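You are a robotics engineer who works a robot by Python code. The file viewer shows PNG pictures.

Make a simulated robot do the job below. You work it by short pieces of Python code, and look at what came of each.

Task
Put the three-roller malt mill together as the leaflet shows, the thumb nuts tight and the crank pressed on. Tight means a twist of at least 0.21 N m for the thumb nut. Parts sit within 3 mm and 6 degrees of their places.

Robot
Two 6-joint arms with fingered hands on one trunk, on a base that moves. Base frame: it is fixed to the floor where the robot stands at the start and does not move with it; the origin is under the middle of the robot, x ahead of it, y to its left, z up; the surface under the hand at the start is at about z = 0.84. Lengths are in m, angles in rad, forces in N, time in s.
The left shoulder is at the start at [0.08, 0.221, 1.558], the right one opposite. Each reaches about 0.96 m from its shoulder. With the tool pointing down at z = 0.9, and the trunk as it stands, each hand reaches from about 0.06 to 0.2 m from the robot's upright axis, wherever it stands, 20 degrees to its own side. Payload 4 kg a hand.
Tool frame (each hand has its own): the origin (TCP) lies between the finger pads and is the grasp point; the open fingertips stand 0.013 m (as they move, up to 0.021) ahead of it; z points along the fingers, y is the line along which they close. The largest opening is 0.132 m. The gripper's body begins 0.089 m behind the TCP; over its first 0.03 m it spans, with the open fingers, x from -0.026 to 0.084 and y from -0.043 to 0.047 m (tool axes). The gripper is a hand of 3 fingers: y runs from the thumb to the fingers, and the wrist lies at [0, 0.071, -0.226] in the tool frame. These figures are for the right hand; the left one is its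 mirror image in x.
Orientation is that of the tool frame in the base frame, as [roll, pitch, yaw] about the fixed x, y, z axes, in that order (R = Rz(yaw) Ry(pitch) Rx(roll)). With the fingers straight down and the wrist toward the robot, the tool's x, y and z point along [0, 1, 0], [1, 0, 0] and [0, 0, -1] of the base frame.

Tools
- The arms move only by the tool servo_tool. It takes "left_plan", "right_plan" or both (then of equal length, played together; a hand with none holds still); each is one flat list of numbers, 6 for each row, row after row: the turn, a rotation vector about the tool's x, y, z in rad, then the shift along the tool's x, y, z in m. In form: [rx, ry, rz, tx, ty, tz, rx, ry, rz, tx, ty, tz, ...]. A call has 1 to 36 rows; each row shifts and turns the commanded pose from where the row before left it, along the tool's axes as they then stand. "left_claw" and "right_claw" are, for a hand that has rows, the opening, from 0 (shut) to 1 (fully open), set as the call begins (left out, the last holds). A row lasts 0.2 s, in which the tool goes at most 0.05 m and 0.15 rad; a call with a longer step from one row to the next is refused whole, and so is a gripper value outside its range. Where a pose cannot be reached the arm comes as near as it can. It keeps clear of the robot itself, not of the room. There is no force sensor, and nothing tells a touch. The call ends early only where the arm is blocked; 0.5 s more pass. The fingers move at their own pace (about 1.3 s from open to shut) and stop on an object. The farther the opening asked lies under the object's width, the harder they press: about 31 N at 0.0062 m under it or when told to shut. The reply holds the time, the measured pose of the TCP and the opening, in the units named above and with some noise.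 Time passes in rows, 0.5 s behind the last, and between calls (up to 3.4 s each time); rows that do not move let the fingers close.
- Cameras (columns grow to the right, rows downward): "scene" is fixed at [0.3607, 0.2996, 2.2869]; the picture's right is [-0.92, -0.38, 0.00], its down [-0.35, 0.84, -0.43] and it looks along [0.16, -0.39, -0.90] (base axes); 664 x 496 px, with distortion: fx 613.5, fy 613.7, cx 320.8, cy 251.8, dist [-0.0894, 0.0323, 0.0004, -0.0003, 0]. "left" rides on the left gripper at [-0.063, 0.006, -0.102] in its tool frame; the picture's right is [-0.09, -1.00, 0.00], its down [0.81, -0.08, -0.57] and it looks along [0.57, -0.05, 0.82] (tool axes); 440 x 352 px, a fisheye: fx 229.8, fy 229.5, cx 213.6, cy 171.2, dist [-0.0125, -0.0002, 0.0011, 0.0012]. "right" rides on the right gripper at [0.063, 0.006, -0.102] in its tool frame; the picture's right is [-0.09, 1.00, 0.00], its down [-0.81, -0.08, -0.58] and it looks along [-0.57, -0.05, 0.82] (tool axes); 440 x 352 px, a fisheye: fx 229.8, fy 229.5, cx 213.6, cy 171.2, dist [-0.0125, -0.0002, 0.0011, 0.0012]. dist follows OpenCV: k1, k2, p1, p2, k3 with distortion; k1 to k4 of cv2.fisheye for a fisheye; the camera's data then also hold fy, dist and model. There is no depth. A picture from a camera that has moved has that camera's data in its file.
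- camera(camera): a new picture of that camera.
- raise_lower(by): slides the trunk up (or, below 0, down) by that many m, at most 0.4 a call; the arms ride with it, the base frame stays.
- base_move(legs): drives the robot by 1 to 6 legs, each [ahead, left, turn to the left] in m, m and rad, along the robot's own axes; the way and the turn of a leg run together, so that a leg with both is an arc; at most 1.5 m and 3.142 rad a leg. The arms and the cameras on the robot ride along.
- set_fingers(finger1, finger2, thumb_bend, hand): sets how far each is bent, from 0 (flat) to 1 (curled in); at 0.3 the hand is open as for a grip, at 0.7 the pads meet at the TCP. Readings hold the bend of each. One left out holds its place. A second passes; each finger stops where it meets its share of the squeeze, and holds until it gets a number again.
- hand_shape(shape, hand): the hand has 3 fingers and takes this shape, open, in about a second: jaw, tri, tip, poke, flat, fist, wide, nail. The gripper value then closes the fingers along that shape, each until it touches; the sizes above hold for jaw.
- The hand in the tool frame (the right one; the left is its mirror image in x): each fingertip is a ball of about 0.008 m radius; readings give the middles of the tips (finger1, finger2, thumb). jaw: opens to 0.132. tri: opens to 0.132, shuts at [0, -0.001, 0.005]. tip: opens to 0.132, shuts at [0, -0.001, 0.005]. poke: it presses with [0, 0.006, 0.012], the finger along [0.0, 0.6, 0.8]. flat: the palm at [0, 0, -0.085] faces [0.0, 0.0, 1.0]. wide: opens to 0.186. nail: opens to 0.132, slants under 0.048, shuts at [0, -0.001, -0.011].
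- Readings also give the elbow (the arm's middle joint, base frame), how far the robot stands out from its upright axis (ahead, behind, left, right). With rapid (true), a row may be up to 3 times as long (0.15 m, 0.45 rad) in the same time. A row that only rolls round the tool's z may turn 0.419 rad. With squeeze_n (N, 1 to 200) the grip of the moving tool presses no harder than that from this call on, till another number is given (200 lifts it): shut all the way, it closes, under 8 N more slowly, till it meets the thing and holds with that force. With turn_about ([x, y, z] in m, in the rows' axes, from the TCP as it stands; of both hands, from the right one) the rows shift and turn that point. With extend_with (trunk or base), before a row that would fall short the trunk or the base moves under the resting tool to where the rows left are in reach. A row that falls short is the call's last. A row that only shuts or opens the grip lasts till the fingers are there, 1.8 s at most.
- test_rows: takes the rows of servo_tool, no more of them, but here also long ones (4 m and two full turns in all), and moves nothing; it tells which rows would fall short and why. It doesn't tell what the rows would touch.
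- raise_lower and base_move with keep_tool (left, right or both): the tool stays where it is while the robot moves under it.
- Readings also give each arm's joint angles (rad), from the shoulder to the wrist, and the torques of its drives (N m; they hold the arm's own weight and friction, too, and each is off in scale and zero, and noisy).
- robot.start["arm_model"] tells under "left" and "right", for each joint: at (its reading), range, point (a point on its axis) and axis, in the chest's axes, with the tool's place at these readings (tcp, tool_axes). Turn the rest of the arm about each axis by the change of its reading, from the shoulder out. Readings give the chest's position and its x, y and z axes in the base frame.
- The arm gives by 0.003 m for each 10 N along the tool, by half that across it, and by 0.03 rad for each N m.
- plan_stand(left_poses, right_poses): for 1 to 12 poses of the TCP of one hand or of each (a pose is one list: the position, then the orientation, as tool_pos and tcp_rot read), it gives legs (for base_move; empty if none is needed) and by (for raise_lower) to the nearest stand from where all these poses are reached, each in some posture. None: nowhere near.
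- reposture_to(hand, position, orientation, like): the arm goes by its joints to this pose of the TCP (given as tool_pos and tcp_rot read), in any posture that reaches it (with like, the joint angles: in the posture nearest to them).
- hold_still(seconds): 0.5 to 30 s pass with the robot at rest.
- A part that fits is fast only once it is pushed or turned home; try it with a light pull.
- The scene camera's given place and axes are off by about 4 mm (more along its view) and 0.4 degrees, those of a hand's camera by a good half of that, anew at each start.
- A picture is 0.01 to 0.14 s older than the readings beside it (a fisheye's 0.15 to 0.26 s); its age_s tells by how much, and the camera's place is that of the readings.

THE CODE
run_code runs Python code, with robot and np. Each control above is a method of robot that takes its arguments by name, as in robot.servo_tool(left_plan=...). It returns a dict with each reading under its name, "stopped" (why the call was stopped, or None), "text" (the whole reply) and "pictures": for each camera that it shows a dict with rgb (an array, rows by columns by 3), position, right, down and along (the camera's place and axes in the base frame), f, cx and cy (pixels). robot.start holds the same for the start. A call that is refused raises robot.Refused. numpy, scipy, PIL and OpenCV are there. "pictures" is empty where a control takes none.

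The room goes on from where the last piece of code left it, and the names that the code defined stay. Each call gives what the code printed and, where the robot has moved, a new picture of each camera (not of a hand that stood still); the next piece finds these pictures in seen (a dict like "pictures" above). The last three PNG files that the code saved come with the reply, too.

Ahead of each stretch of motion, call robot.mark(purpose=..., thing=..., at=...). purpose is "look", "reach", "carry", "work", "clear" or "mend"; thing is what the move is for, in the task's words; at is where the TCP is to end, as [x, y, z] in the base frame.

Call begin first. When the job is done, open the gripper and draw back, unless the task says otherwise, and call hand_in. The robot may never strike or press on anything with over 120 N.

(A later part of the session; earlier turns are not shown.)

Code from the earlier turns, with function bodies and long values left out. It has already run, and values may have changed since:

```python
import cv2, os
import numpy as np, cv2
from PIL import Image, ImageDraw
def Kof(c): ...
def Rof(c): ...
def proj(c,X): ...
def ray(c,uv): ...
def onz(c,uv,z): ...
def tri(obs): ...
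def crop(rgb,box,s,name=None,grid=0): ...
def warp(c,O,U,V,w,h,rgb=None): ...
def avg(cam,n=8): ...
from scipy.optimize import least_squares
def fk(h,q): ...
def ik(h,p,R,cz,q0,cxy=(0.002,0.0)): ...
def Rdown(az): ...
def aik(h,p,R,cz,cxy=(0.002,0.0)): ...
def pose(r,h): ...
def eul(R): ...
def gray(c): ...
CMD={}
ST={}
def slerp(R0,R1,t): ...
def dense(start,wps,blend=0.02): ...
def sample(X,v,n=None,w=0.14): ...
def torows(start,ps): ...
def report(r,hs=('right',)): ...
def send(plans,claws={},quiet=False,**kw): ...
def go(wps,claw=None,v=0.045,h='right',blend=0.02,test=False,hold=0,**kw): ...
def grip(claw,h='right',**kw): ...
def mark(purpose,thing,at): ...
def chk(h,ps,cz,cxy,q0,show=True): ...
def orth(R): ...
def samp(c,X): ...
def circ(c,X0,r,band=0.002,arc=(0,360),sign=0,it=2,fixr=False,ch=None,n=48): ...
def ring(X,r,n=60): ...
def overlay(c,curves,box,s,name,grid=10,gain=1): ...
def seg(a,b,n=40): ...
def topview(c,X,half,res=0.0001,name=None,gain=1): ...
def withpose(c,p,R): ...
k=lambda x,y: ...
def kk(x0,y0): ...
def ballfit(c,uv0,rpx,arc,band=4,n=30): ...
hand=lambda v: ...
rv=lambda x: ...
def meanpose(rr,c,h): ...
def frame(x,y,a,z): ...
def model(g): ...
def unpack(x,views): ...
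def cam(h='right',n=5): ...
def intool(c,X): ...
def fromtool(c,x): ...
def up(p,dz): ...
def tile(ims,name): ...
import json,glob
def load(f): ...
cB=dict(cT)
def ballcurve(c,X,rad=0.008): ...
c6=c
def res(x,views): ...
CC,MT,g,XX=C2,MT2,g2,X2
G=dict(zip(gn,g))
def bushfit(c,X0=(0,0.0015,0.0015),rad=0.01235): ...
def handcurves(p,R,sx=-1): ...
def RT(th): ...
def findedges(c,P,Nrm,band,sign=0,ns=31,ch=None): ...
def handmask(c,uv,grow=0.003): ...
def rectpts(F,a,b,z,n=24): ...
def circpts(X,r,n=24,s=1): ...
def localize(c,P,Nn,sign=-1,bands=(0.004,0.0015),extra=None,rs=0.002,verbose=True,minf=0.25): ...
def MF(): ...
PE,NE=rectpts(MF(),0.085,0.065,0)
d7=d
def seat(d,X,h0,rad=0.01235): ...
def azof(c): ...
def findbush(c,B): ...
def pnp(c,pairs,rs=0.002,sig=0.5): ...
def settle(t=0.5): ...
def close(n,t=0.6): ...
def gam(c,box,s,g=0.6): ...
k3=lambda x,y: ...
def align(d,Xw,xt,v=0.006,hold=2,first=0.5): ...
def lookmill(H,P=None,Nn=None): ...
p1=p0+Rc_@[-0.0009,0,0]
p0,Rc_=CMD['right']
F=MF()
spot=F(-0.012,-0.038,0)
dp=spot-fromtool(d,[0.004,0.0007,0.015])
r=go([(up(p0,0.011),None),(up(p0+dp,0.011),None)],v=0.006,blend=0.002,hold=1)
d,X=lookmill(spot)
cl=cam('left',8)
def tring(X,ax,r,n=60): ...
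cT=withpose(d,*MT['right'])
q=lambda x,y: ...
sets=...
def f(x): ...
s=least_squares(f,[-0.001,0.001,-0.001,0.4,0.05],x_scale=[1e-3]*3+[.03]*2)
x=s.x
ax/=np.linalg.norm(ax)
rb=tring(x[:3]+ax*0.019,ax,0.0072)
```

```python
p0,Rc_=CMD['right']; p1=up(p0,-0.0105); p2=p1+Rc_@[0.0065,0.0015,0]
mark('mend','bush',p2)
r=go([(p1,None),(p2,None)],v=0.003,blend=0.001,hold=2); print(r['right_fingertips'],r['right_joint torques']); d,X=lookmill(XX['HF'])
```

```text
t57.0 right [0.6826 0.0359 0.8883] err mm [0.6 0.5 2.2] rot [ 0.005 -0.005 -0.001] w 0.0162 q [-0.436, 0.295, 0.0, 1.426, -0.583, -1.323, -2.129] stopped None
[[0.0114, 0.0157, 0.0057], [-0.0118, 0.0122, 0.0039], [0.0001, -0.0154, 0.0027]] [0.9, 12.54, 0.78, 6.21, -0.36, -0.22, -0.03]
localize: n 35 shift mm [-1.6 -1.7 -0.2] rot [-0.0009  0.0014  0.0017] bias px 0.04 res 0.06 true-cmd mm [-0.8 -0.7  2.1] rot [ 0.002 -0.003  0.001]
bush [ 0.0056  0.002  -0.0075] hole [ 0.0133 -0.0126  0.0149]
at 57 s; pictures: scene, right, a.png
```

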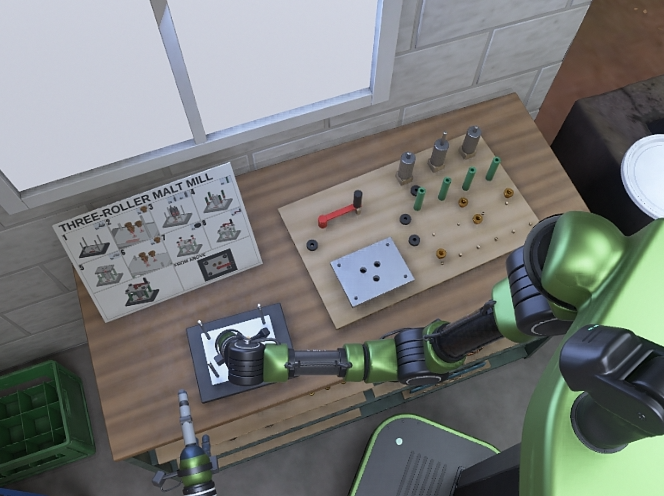

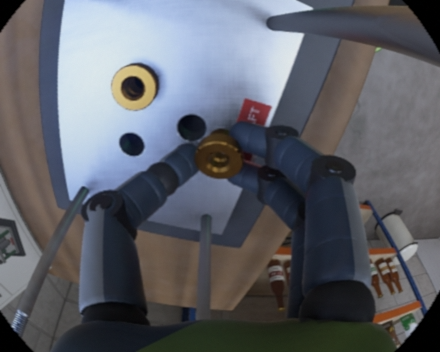

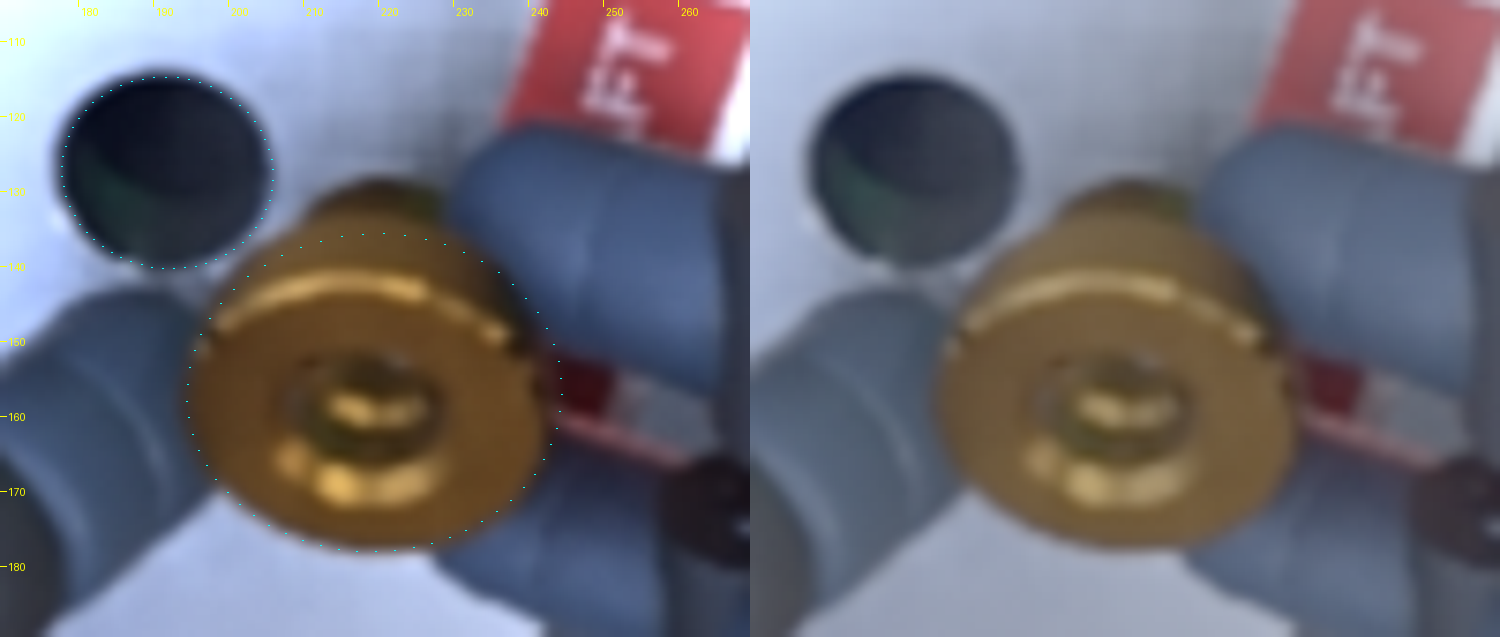

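```python
p0,Rc_=CMD['right']
mark('mend','bush',up(p0,0.005))
r=grip(0.26); r=go([(up(p0,0.0062)+Rc_@[0.002,0,0],None)],v=0.005,hold=2)
d,X=lookmill(XX['HF']); Xw,ro,e=findbush(d,np.r_[fromtool(d,[0,0.002,0])[:2],G['mz']+0.0185]); print('by height',intool(d,Xw),ro,e)
```

```text
t58.7 right [0.6822 0.0359 0.8878] err mm [0.2 0.5 1.7] rot [0.003 0.    0.   ] w 0.0339 q [-0.436, 0.297, 0.0, 1.424, -0.581, -1.323, -2.131] stopped None
t59.8 right [0.6816 0.0331 0.8935] err mm [ 0.6 -0.6  1.2] rot [ 0.003 -0.003  0.   ] w 0.0339 q [-0.433, 0.29, 0.0, 1.447, -0.578, -1.333, -2.143] stopped None
localize: n 37 shift mm [-1.3 -1.4 -0.2] rot [-0.0005  0.0006  0.001 ] bias px 0.03 res 0.08 true-cmd mm [-0.7 -1.9  0.5] rot [ 0.002 -0.004  0.001]
bush [0.0022 0.0045 0.0007] hole [ 0.0104 -0.0119  0.0196]
by height [0.002  0.0044 0.0011] 0.012399080056390625 0.06813034154233648
at 60 s; pictures: scene, right, a.png
```

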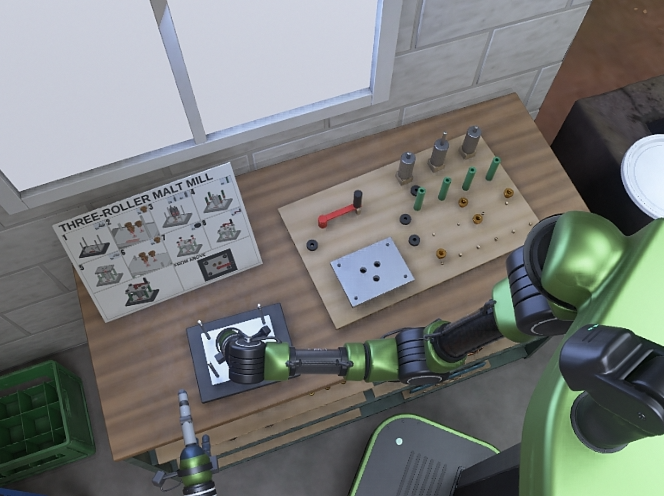

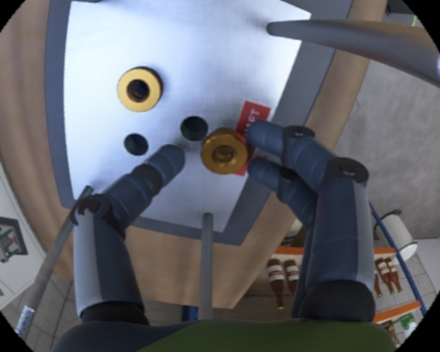

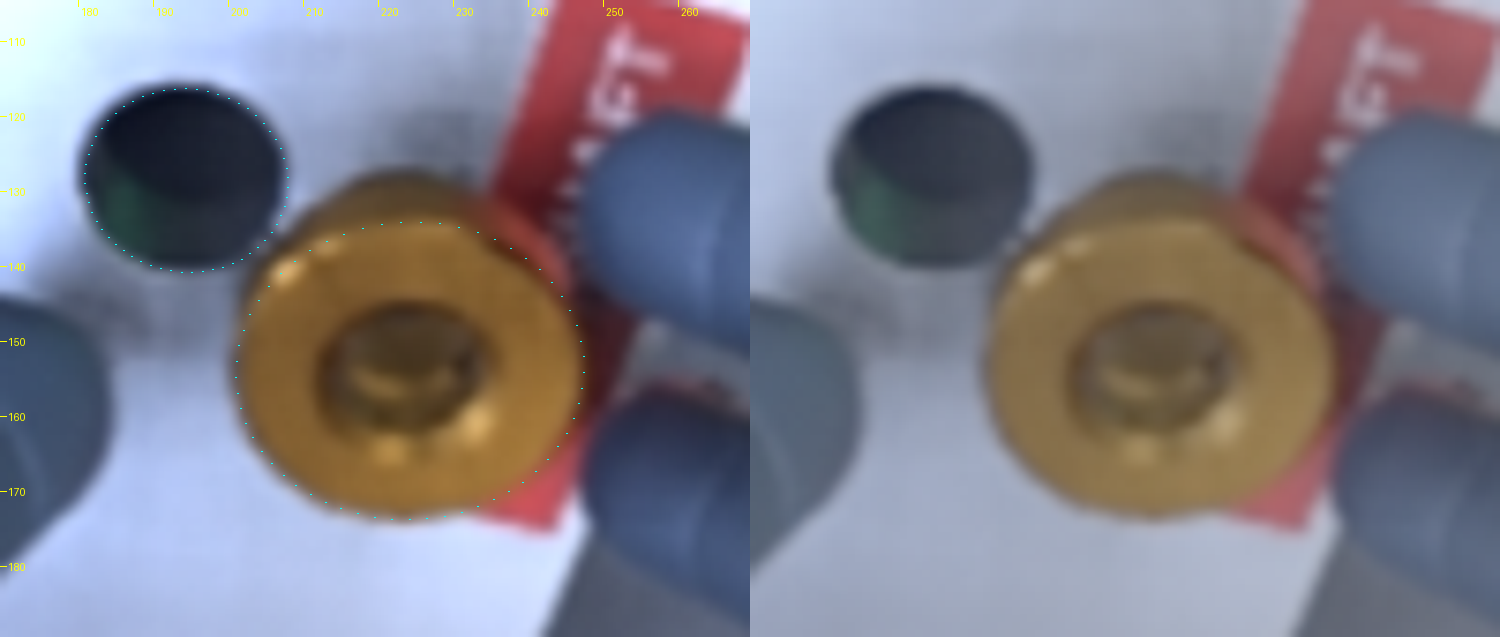

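```python
for n in ('HF','HL'):
    Xh,rh,e=circ(d,XX[n],0.008,sign=1,band=0.0015); print(n,((Xh-XX[n])*1000).round(2),rh,e)
    if e<0.1: XX[n]=Xh
XX['HR']=XX['HR']+[-0.00015,-0.00025,0]
align(d,Xw,[0.0004,0.0015,0.0011],hold=0)
close(7); d,X=lookmill(XX['HF'])
```

```text
HF [ 0.06 -0.42  0.  ] 0.008195517138392717 0.0654013898772219
HL [ 0.01 -0.21  0.  ] 0.008149367004056541 0.056151074739895133
move mm [-3.3  0.2  0. ]
t60.6 right [0.6794 0.0339 0.8944] err mm [1.7 0.  2.1] rot [ 0.003 -0.003  0.   ] w 0.0339 q [-0.436, 0.284, 0.0, 1.459, -0.579, -1.339, -2.142] stopped None
w 0.0157 [[0.0119, 0.0184, 0.0053], [-0.0118, 0.0138, 0.0054], [0.0, -0.0163, 0.0039]]
localize: n 38 shift mm [-1.8 -1.4 -0.7] rot [-0.0002  0.0002  0.0006] bias px -0.01 res 0.08 true-cmd mm [-0.4 -1.4  1.1] rot [ 0.002 -0.004  0.   ]
bush [0.001  0.0016 0.0015] hole [ 0.0097 -0.0151  0.0202]
at 63 s; pictures: scene, right, a.png
```

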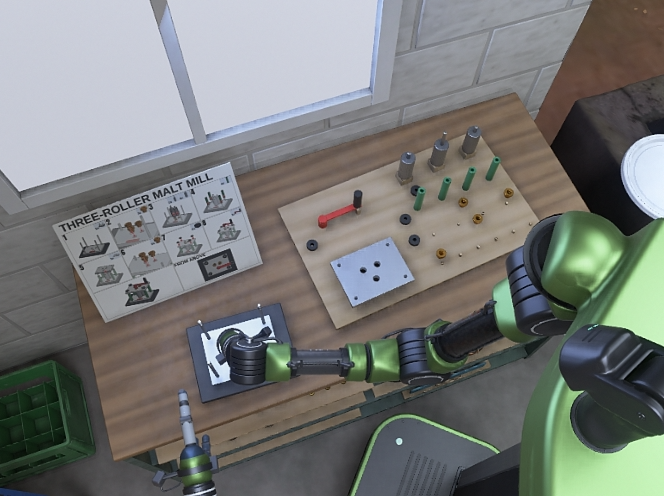

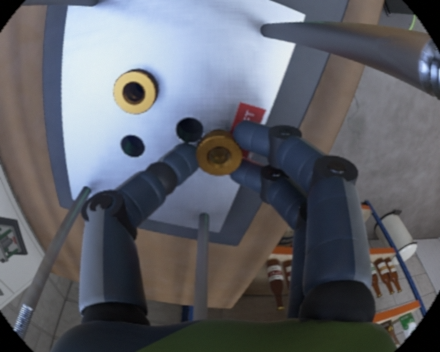

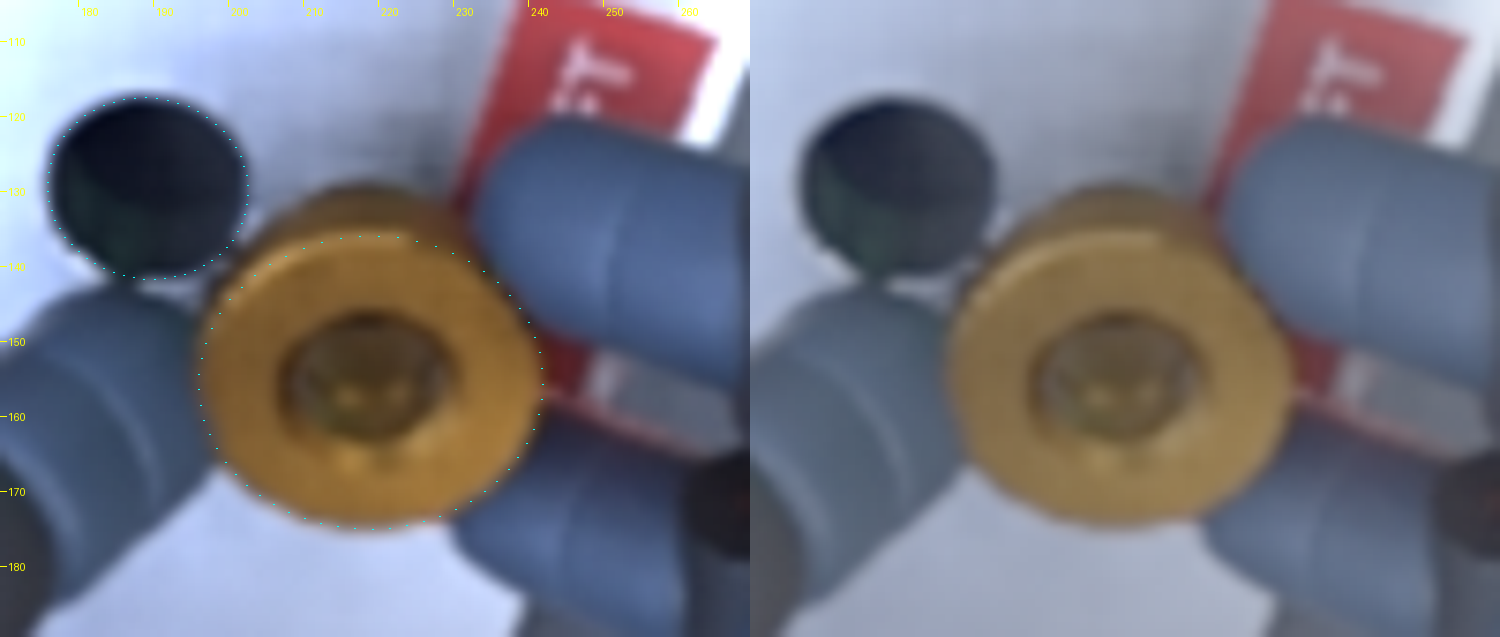

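```python
bt=np.array([0.0009,0.0016,0]); p0,Rc_=CMD['right']
dp=XX['HF']-fromtool(d,bt); dp[2]=0; dp+=[0,0.001,0]
mark('carry','bush',up(p0+dp,-0.005))
r=go([(up(p0,0.008),None),(up(p0+dp,0.013),None),(up(p0+dp,0.007),None)],v=0.008,blend=0.003,hold=2); d,X=lookmill(XX['HF'])
bt=np.r_[X[:2],0] if np.linalg.norm(X[:2]-bt[:2])<0.0005 else bt
align(d,XX['HF'],bt+[0,0,0.0232],v=0.003); d,X=lookmill(XX['HF'])
```

```text
t64.4 right [0.6897 0.0186 0.9004] err mm [ 2.2 -0.1  1.1] rot [ 0.003 -0.003  0.   ] w 0.0165 q [-0.4, 0.295, 0.0, 1.464, -0.564, -1.335, -2.183] stopped None
localize: n 32 shift mm [-1.6 -1.2  0.5] rot [ 0.     -0.0001  0.001 ] bias px -0.02 res 0.05 true-cmd mm [ 0.4 -1.4  1.9] rot [ 0.001 -0.003  0.002]
bush [0.0008 0.0016 0.0017] hole [0.0022 0.0018 0.028 ]
move mm [-0.9 -1.1 -4.8]
t65.7 right [0.6882 0.0178 0.896 ] err mm [1.6 0.2 1.5] rot [ 0.003 -0.003  0.   ] w 0.0165 q [-0.398, 0.29, 0.0, 1.456, -0.564, -1.323, -2.178] stopped None
localize: n 33 shift mm [-2.2 -1.5  0.6] rot [-0.0003  0.0004  0.0004] bias px -0.01 res 0.06 true-cmd mm [ 0.  -1.7  1.7] rot [ 0.002 -0.004  0.001]
bush [0.0009 0.0016 0.0015] hole [0.0004 0.0015 0.023 ]
at 66 s; pictures: scene, right, a.png
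```

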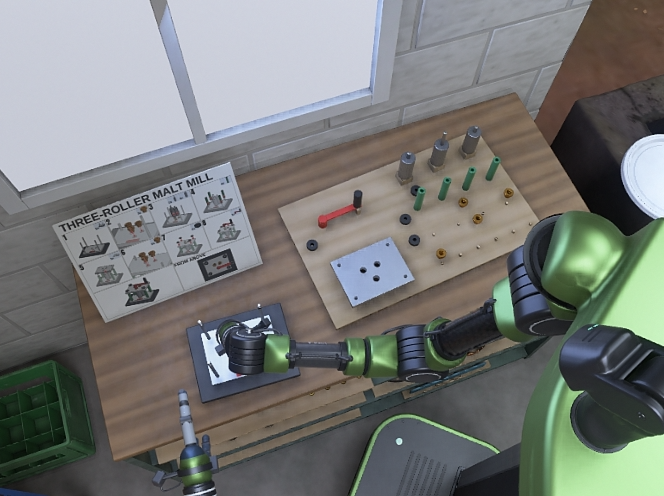

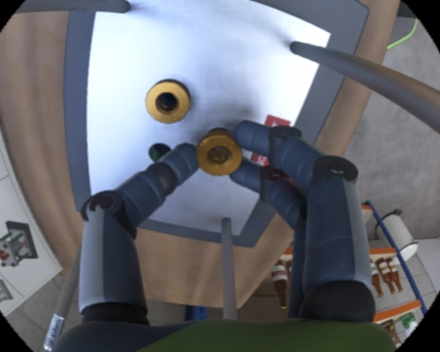

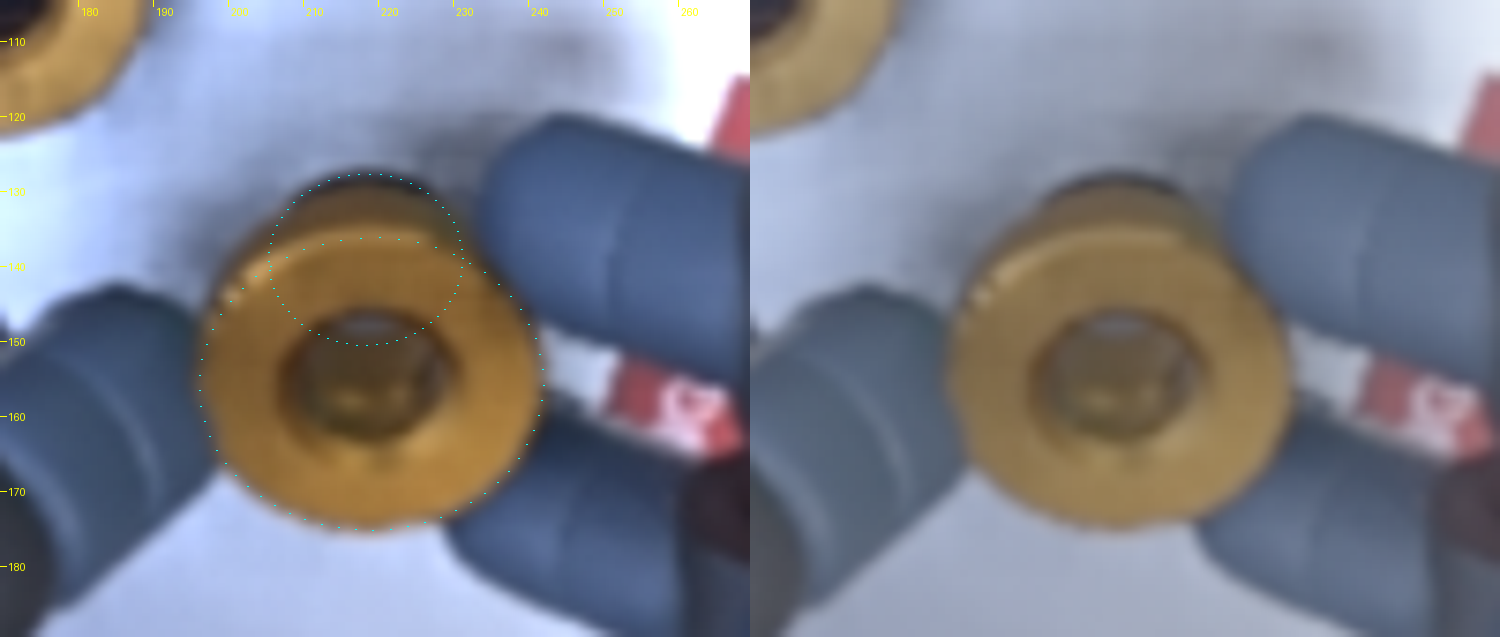

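```python
align(d,XX['HF'],[0.0009,0.0016,0.0182],v=0.002,first=0.3); print(ST['r']['right_fingertips'],ST['r']['right_joint torques']); d,X=lookmill(XX['HF'])
```

```text
move mm [ 0.4  0.4 -4.7]
t67.2 right [0.6883 0.0184 0.8914] err mm [1.3 0.4 1.6] rot [ 0.003 -0.007 -0.001] w 0.0161 q [-0.398, 0.291, 0.0, 1.443, -0.567, -1.311, -2.169] stopped None
[[0.0119, 0.0184, 0.0053], [-0.0118, 0.0138, 0.0054], [-0.0003, -0.0159, 0.0039]] [0.33, 11.64, 0.08, 6.09, -0.38, -0.13, 0.07]
localize: n 31 shift mm [-1.4 -0.5  1. ] rot [-0.0004  0.0005  0.0013] bias px 0.01 res 0.07 true-cmd mm [ 0.5 -1.4  2.2] rot [ 0.001 -0.006  0.001]
bush [0.0012 0.0019 0.0004] hole [0.0015 0.0019 0.0187]
at 67 s; pictures: scene, right, a.png
```

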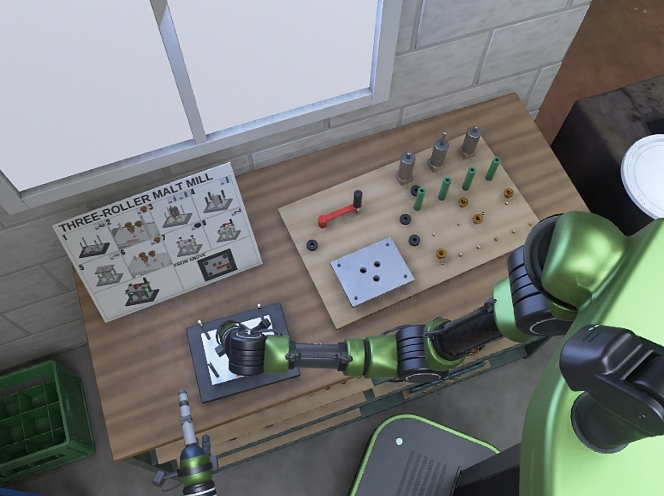

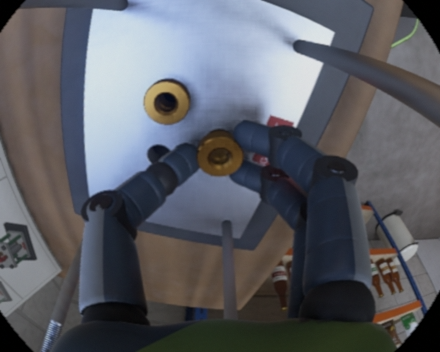

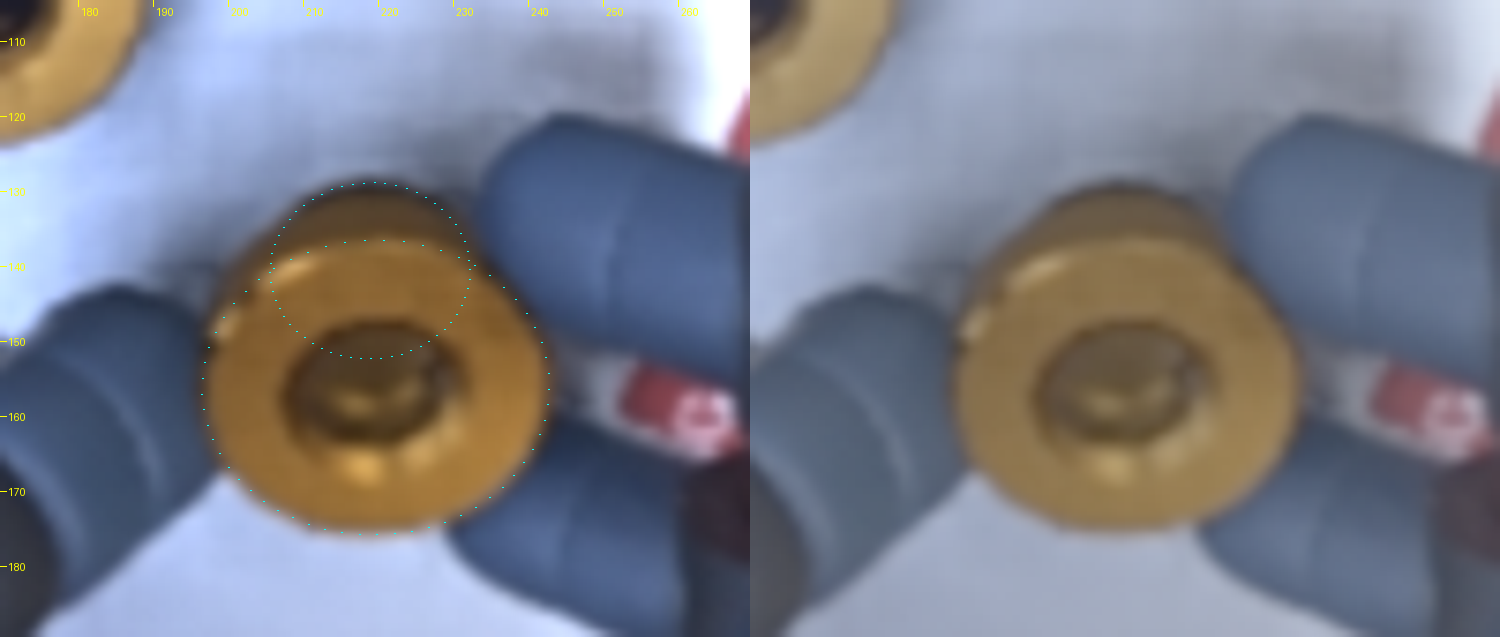

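```python
dprev=d; p0,Rc_=CMD['right']
r=go([(up(p0,-0.0016)+Rc_@[0.0003,0,0],None)],v=0.002,hold=2); print(r['right_fingertips'],r['right_joint torques']); d,X=lookmill(XX['HF'])
tile([crop(v['rgb']*1.6,(188,120,250,182),12,None,5) for v in (dprev,d)],'b.png')
```

```text
t68.3 right [0.6893 0.0177 0.8904] err mm [ 2.5 -0.1  2.2] rot [ 0.004 -0.009  0.001] w 0.0163 q [-0.4, 0.29, 0.0, 1.442, -0.567, -1.309, -2.168] stopped None
[[0.0119, 0.0184, 0.0053], [-0.0118, 0.0138, 0.0054], [-0.0003, -0.0159, 0.0039]] [0.5, 11.1, 0.77, 5.51, -0.25, -0.13, 0.01]
localize: n 32 shift mm [-2.4 -0.8  0.3] rot [-0.0005  0.0006  0.0004] bias px 0.03 res 0.08 true-cmd mm [ 0.1 -0.8  3. ] rot [ 0.002 -0.008  0.001]
bush [ 0.0015  0.0019 -0.0005] hole [0.0015 0.0013 0.018 ]
at 68 s; pictures: scene, a.png, b.png
```

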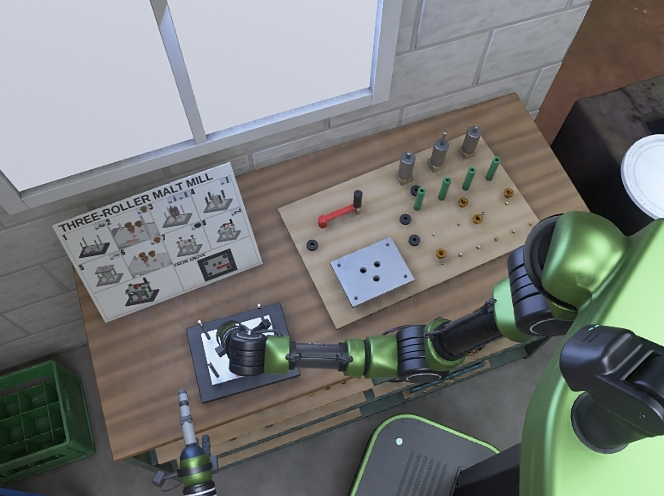

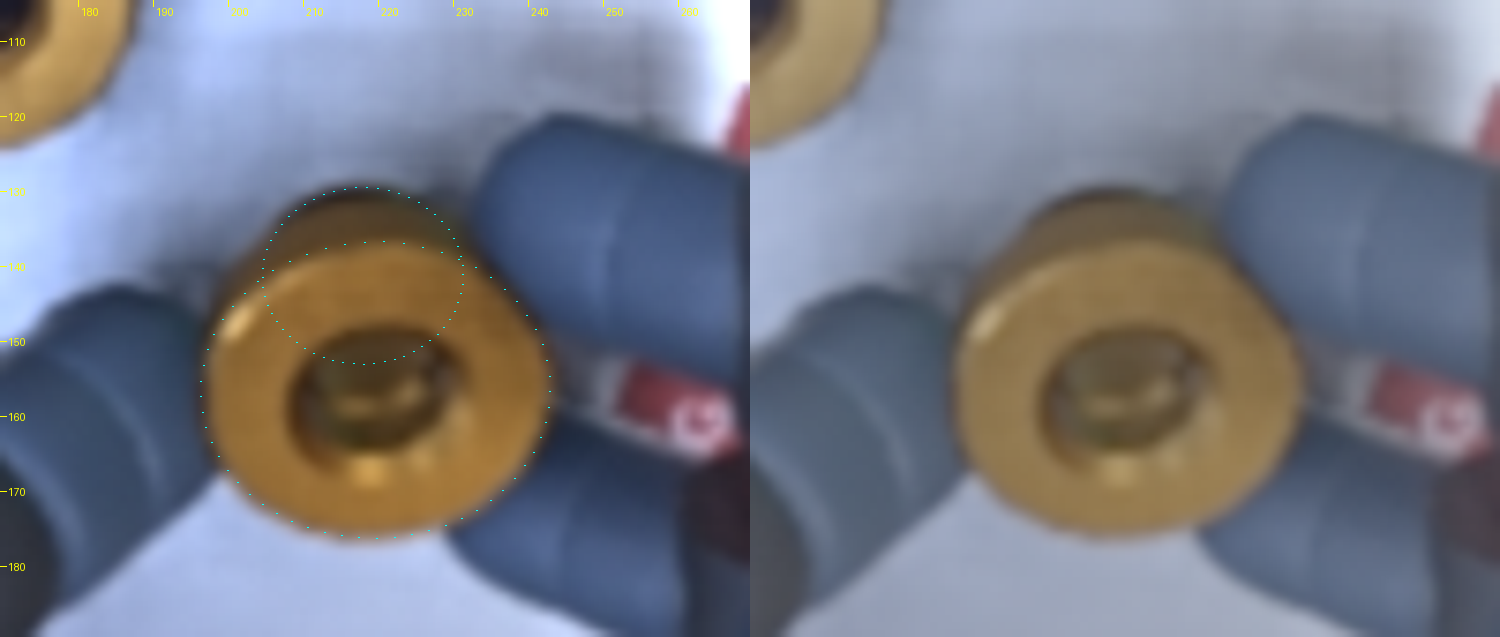

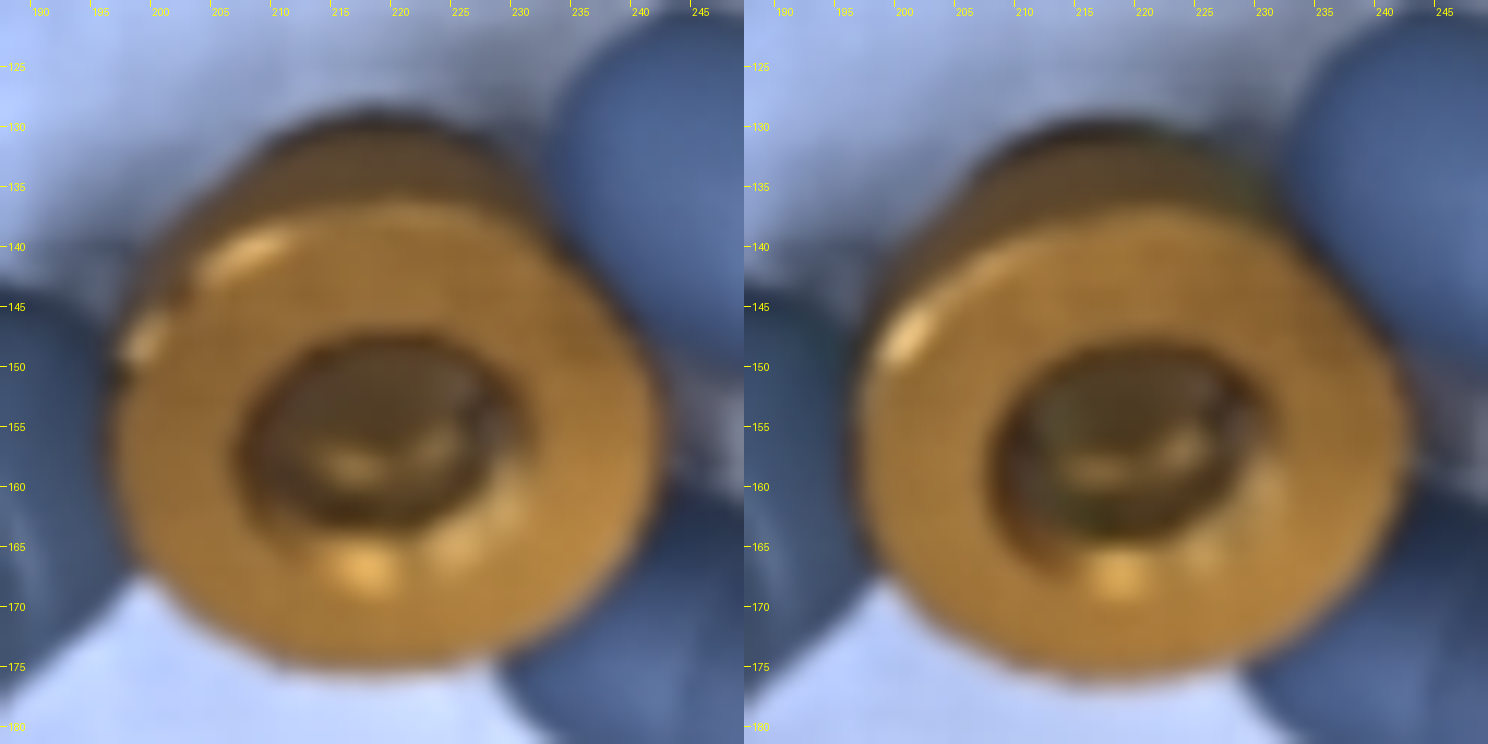

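```python
lib9=r'''
def axof(a,b): v=np.array([np.tan(a),np.tan(b),1.]); return v/np.linalg.norm(v)
def basis(ax): a=np.cross([0,1,0.],ax); a/=np.linalg.norm(a); return a,np.cross(ax,a)
def bushpose(c,x0=(0.001,0.0016,0.001,0,0),show=None):
    cT=withpose(c,*MT['right']); x=np.array(x0,float)
    feats=[(0.0004,0.0122,np.r_[np.linspace(70,290,40)],(-1,-.3,1.3)),(0.0,0.0118,np.linspace(-50,25,12),(-1,-.7,0)),(0.0,0.0065,np.r_[np.linspace(-100,70,22)],(1,.7,0)),(0.007,0.0122,np.r_[np.linspace(-60,-35,6)],(-.5,0,1.3))]
    for band in (0.0015,0.001):
        ax=axof(*x[3:]); a,b=basis(ax); obs=[]
        for dz,rr,an,ch in feats:
            t=np.radians(an); dn=np.outer(np.cos(t),a)+np.outer(np.sin(t),b)
            e,w=findedges(cT,x[:3]+ax*dz+rr*dn,dn,band,ch=ch); obs.append((dz,rr,e[w>0.3*np.median(w)]))
        def f(x):
            ax=axof(*x[3:]); o=[]
            for dz,rr,e in obs:
                v=ray(cT,e); C=x[:3]+ax*dz; t=((C-cT['position'])@ax)/(v@ax); o.append((np.linalg.norm(cT['position']+v*t[:,None]-C,axis=1)-rr)/0.00015)
            return np.concatenate(o)
        s=least_squares(f,x,loss='cauchy',x_scale=[1e-3]*3+[.03]*2); x=s.x
    ax=axof(*x[3:]); print('top',x[:3].round(4),'lean deg',np.degrees(x[3:]).round(1),'bottom',(x[:3]+ax*0.0185).round(4),'res %.2f'%(np.median(abs(s.fun))*.15))
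    if show is not None: show.append(overlay(cT,[tring(x[:3]+ax*dz,ax,rr) for dz,rr in ((0,0.012),(0,0.0065),(0.0185,0.0074))],(188,120,250,182),6,None,0,gain=1.5))
    return x
'''
open('lib9.py','w').write(lib9); exec(lib9)
sh=[]
for nm,v,x0 in (('level on tray',cB,(0,0,-0.001,0,0)),('level c6',c6,(0,0.005,-0.005,0,0)),('bush1 hover',d7,(0,0.002,0.001,0,0)),('prev',dprev,(0.001,0.002,0,0,0)),('now',d,(0.001,0.002,0,0,0))):
    print(nm,end=': '); bushpose(v,x0,sh)
fs=sorted(glob.glob('pics/*_right.png'),key=lambda s:int(os.path.basename(s).split('_')[0]))
groups=[]
for f in fs[-70:]:
    j,im=load(f)
    if groups and groups[-1][0]==j['position']: groups[-1][1].append(im)
    else: groups.append((j['position'],[im]))
for p_,L in groups[-8:-2]:
    v=dict(d); v['rgb']=np.mean(L,0); print(p_,len(L),end=': '); bushpose(v,(0.001,0.003,0.001,0,0),sh)
a=np.hstack([np.array(i) for i in sh[:5]]); b=np.hstack([np.array(i) for i in sh[6:11]]); Image.fromarray(np.vstack([a,b])).save('a.png')
```

```text
level on tray: top [ 0.0011  0.0004 -0.0013] lean deg [-0.1  0.1] bottom [0.001  0.0004 0.0172] res 0.05
level c6: top [ 0.0016  0.0048 -0.0076] lean deg [0.3 0.9] bottom [0.0017 0.005  0.0109] res 0.08
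bush1 hover: top [ 0.001   0.0018 -0.0008] lean deg [-1.9  0.1] bottom [0.0003 0.0019 0.0177] res 0.08
prev: top [ 0.0024  0.002  -0.002 ] lean deg [ 1.3 -1. ] bottom [0.0028 0.0017 0.0165] res 0.08
now: top [ 0.0021  0.0022 -0.0022] lean deg [ 1.6 -3.5] bottom [0.0026 0.001  0.0163] res 0.07
[0.649, -0.0114, 1.0003] 7: top [ 0.0072  0.0025 -0.0096] lean deg [6.8 1.5] bottom [0.0094 0.0029 0.0088] res 0.39
[0.6452, -0.0141, 0.9903] 7: top [ 0.0035  0.0013 -0.0062] lean deg [ 5.2 10.9] bottom [0.0051 0.0047 0.0119] res 0.05
[0.6436, -0.0176, 0.9944] 7: top [ 0.003   0.0044 -0.0009] lean deg [-1.3  1.9] bottom [0.0026 0.005  0.0176] res 0.11
[0.6409, -0.017, 0.996] 7: top [ 0.0022  0.0015 -0.0005] lean deg [-1.6  1.8] bottom [0.0017 0.0021 0.018 ] res 0.10
[0.6511, -0.0325, 1.0029] 6: top [ 0.0027  0.0015 -0.0008] lean deg [-4.2  2.3] bottom [0.0013 0.0023 0.0177] res 0.09
[0.6514, -0.0341, 0.997] 7: top [ 0.0027  0.0016 -0.001 ] lean deg [-2.8  1.1] bottom [0.0018 0.0019 0.0175] res 0.08
at 68 s; pictures: a.png
```

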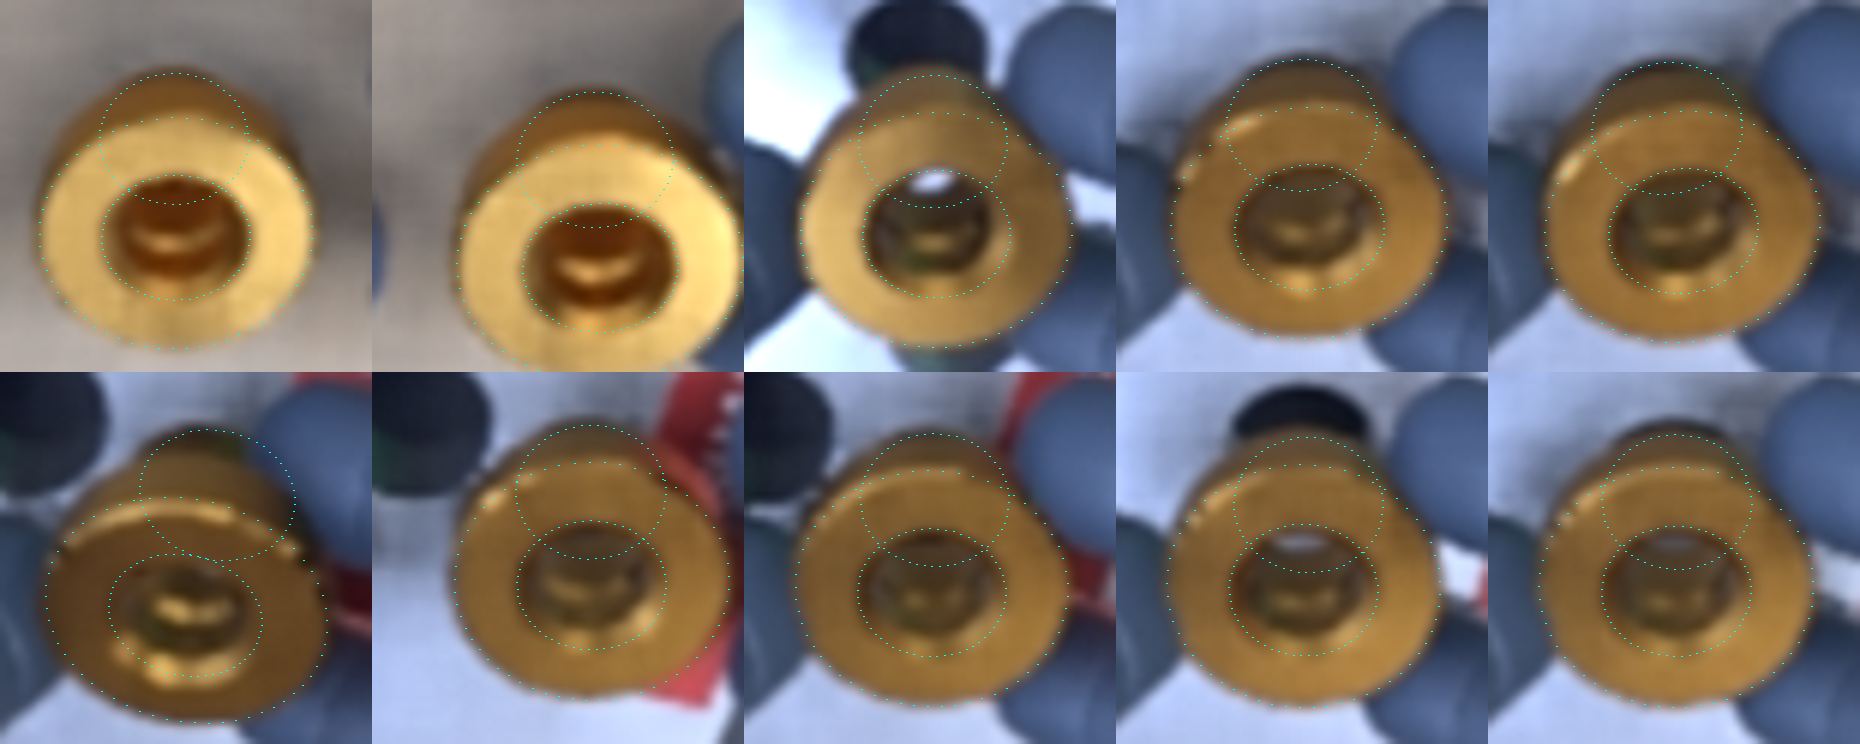

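```python
p0,Rc_=CMD['right']
mark('mend','bush',up(p0,0.004))
r=go([(up(p0,0.0042),None),(up(p0,0.0045)+Rc_@[-0.0003,0.0008,0],None)],v=0.003,blend=0.001,hold=2); print(r['right_fingertips'],r['right_joint torques']); d,X=lookmill(XX['HF']); x=bushpose(d)
```

```text
t69.8 right [0.6868 0.0168 0.8921] err mm [ 0.5 -1.7 -0.6] rot [ 0.003 -0.005  0.   ] w 0.0161 q [-0.4, 0.29, 0.0, 1.449, -0.565, -1.318, -2.171] stopped None
[[0.0122, 0.0184, 0.0062], [-0.0118, 0.0138, 0.0054], [-0.0003, -0.0172, 0.0039]] [0.78, 14.53, 0.67, 7.53, -0.39, 0.01, 0.07]
localize: n 32 shift mm [-0.4 -1.   0.6] rot [-0.0006  0.0007  0.0007] bias px 0.02 res 0.06 true-cmd mm [ 0.1 -1.7  0.1] rot [ 0.001 -0.004  0.001]
bush [0.0015 0.0017 0.0004] hole [0.0009 0.0008 0.0195]
top [ 0.0028  0.0018 -0.0013] lean deg [-3.4 -0.3] bottom [0.0017 0.0017 0.0171] res 0.07
at 70 s; pictures: scene, a.png
```

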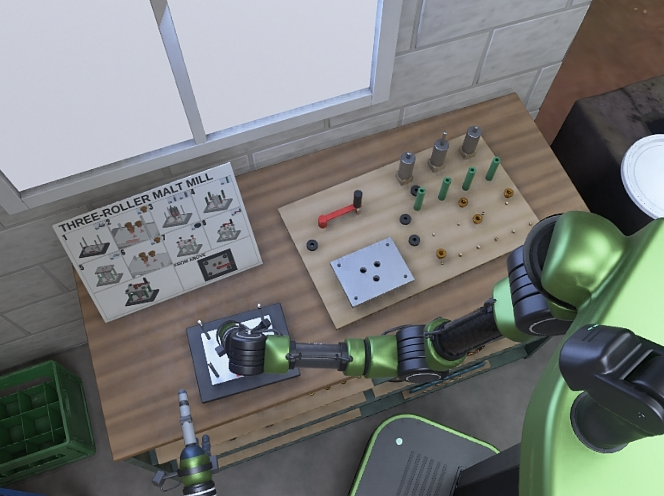

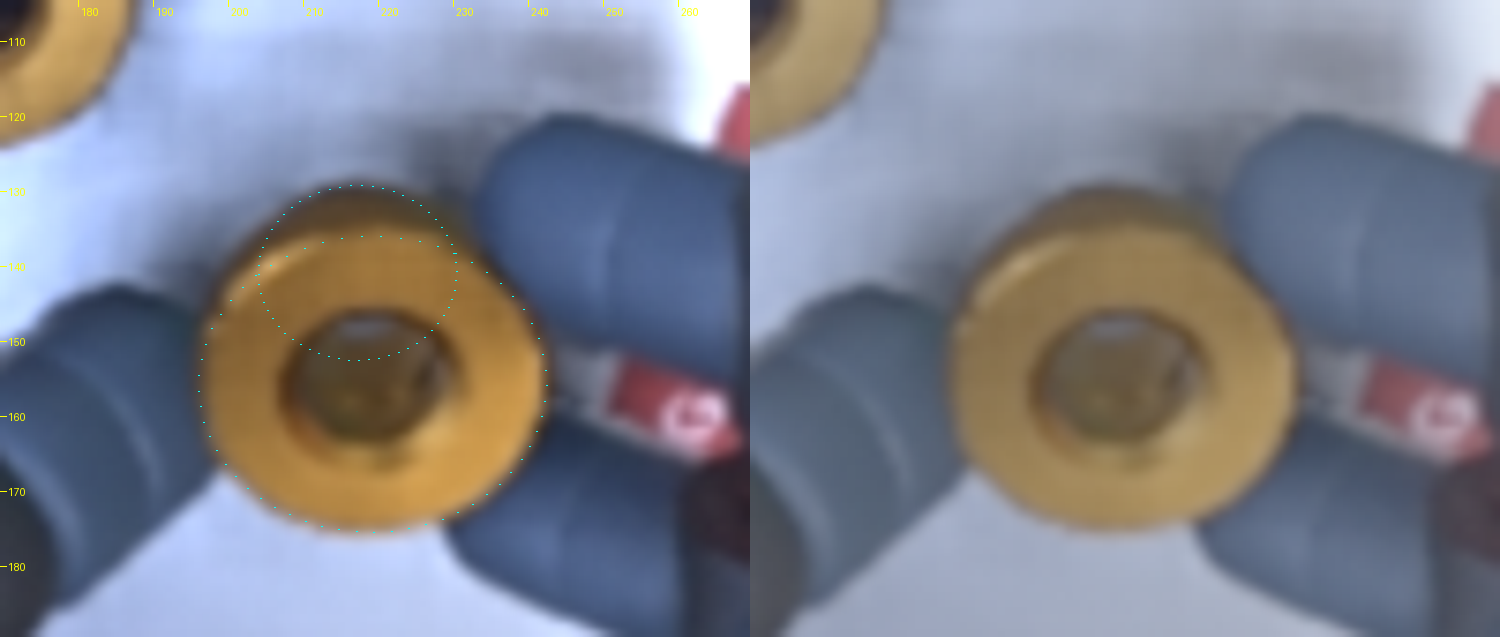

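```python
p0,Rc_=CMD['right']
mark('carry','bush',up(p0,-0.006))
r=go([(up(p0,-0.0045),None)],v=0.002,hold=2); print(r['right_fingertips'],r['right_joint torques']); d,X=lookmill(XX['HF']); x=bushpose(d)
```

```text
t71.3 right [0.6872 0.0176 0.8888] err mm [ 0.9 -0.9  0.6] rot [ 0.003 -0.005  0.   ] w 0.0158 q [-0.4, 0.286, 0.0, 1.443, -0.567, -1.309, -2.166] stopped None
[[0.0123, 0.0181, 0.0054], [-0.0118, 0.0138, 0.0054], [-0.0003, -0.0172, 0.0039]] [0.84, 12.81, 0.52, 7.52, -0.43, -0.19, 0.0]
localize: n 32 shift mm [-1.1 -1.   0.6] rot [ 0.0001 -0.0001  0.0001] bias px -0.04 res 0.05 true-cmd mm [-0.1 -1.6  1.3] rot [ 0.003 -0.005  0.   ]
bush [0.0013 0.0017 0.0005] hole [0.0009 0.0006 0.0163]
top [ 0.0025  0.0018 -0.0012] lean deg [-2.8 -0.9] bottom [0.0016 0.0015 0.0173] res 0.08
at 71 s; pictures: scene, right, a.png
```

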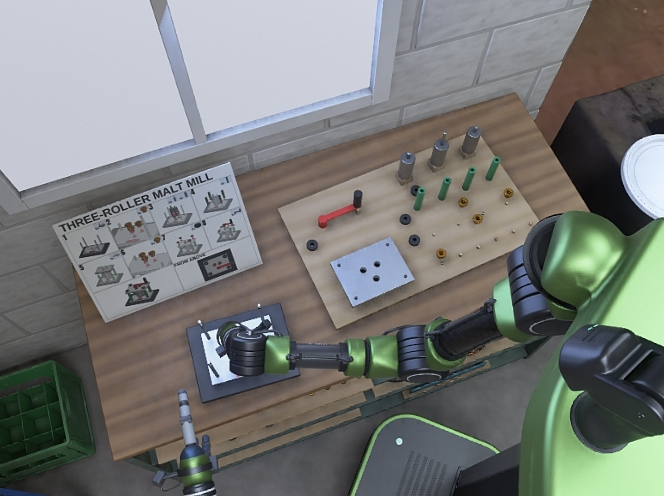

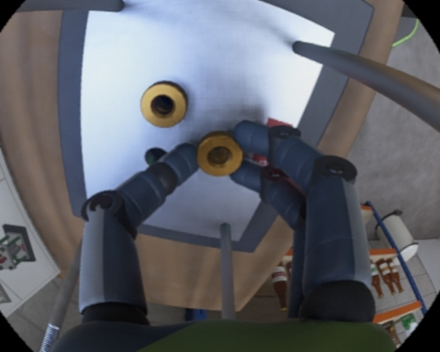

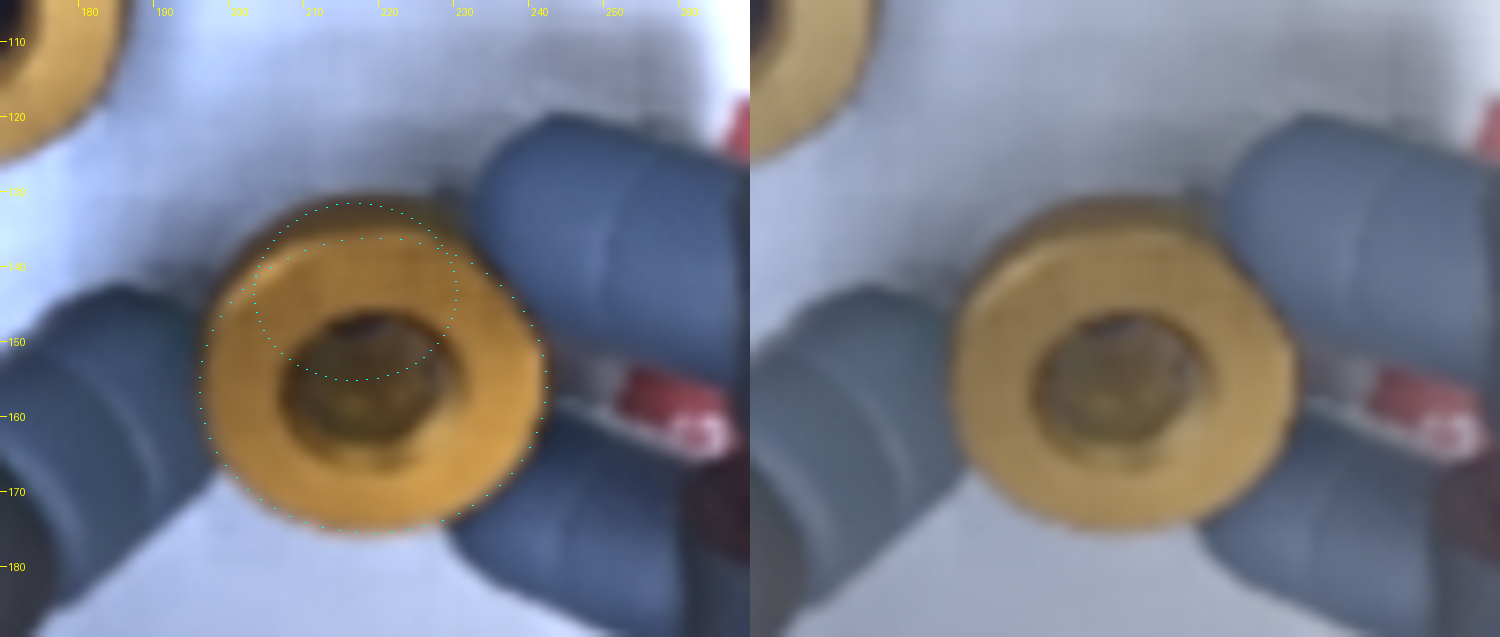

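```python
p0,Rc_=CMD['right']
r=go([(up(p0,-0.0025),None)],v=0.002)
mark('clear','bush',up(p0,0.02))
r=grip(0.22); r=go([(up(p0,0.02),None)],v=0.015,hold=1)
c=cam(); d=localize(c,PE,NE)
overlay(d,[ring(up(XX[n],0.008),0.01235) for n in ('HF','HR')],(130,60,290,190),6,'a.png',gain=1.2)
XX['bush3']=onz(CC['S'],(440.7,252.4),XX['bush1'][2]); print(XX['bush3'])
```

```text
t72.2 right [0.6868 0.0188 0.8886] err mm [0.5 0.3 2.9] rot [ 0.003 -0.005  0.   ] w 0.0159 q [-0.4, 0.29, 0.0, 1.436, -0.569, -1.307, -2.164] stopped None
t73.9 right [0.6876 0.0194 0.8868] err mm [1.3 0.9 1.1] rot [ 0.003 -0.005  0.   ] w 0.0282 q [-0.401, 0.29, 0.0, 1.433, -0.569, -1.304, -2.161] stopped None
t75.4 right [0.689  0.0178 0.909 ] err mm [ 2.7 -0.7  0.8] rot [ 0.003 -0.005  0.   ] w 0.0279 q [-0.4, 0.295, 0.0, 1.489, -0.56, -1.354, -2.197] stopped None
localize: n 37 shift mm [-2.  -0.9 -0. ] rot [ 0.0001 -0.0002  0.0009] bias px -0.04 res 0.06 true-cmd mm [ 0.5 -1.2  0.7] rot [ 0.002 -0.005  0.001]
[ 0.3361 -0.4217  0.8732]
at 75 s; pictures: scene, right, a.png
```

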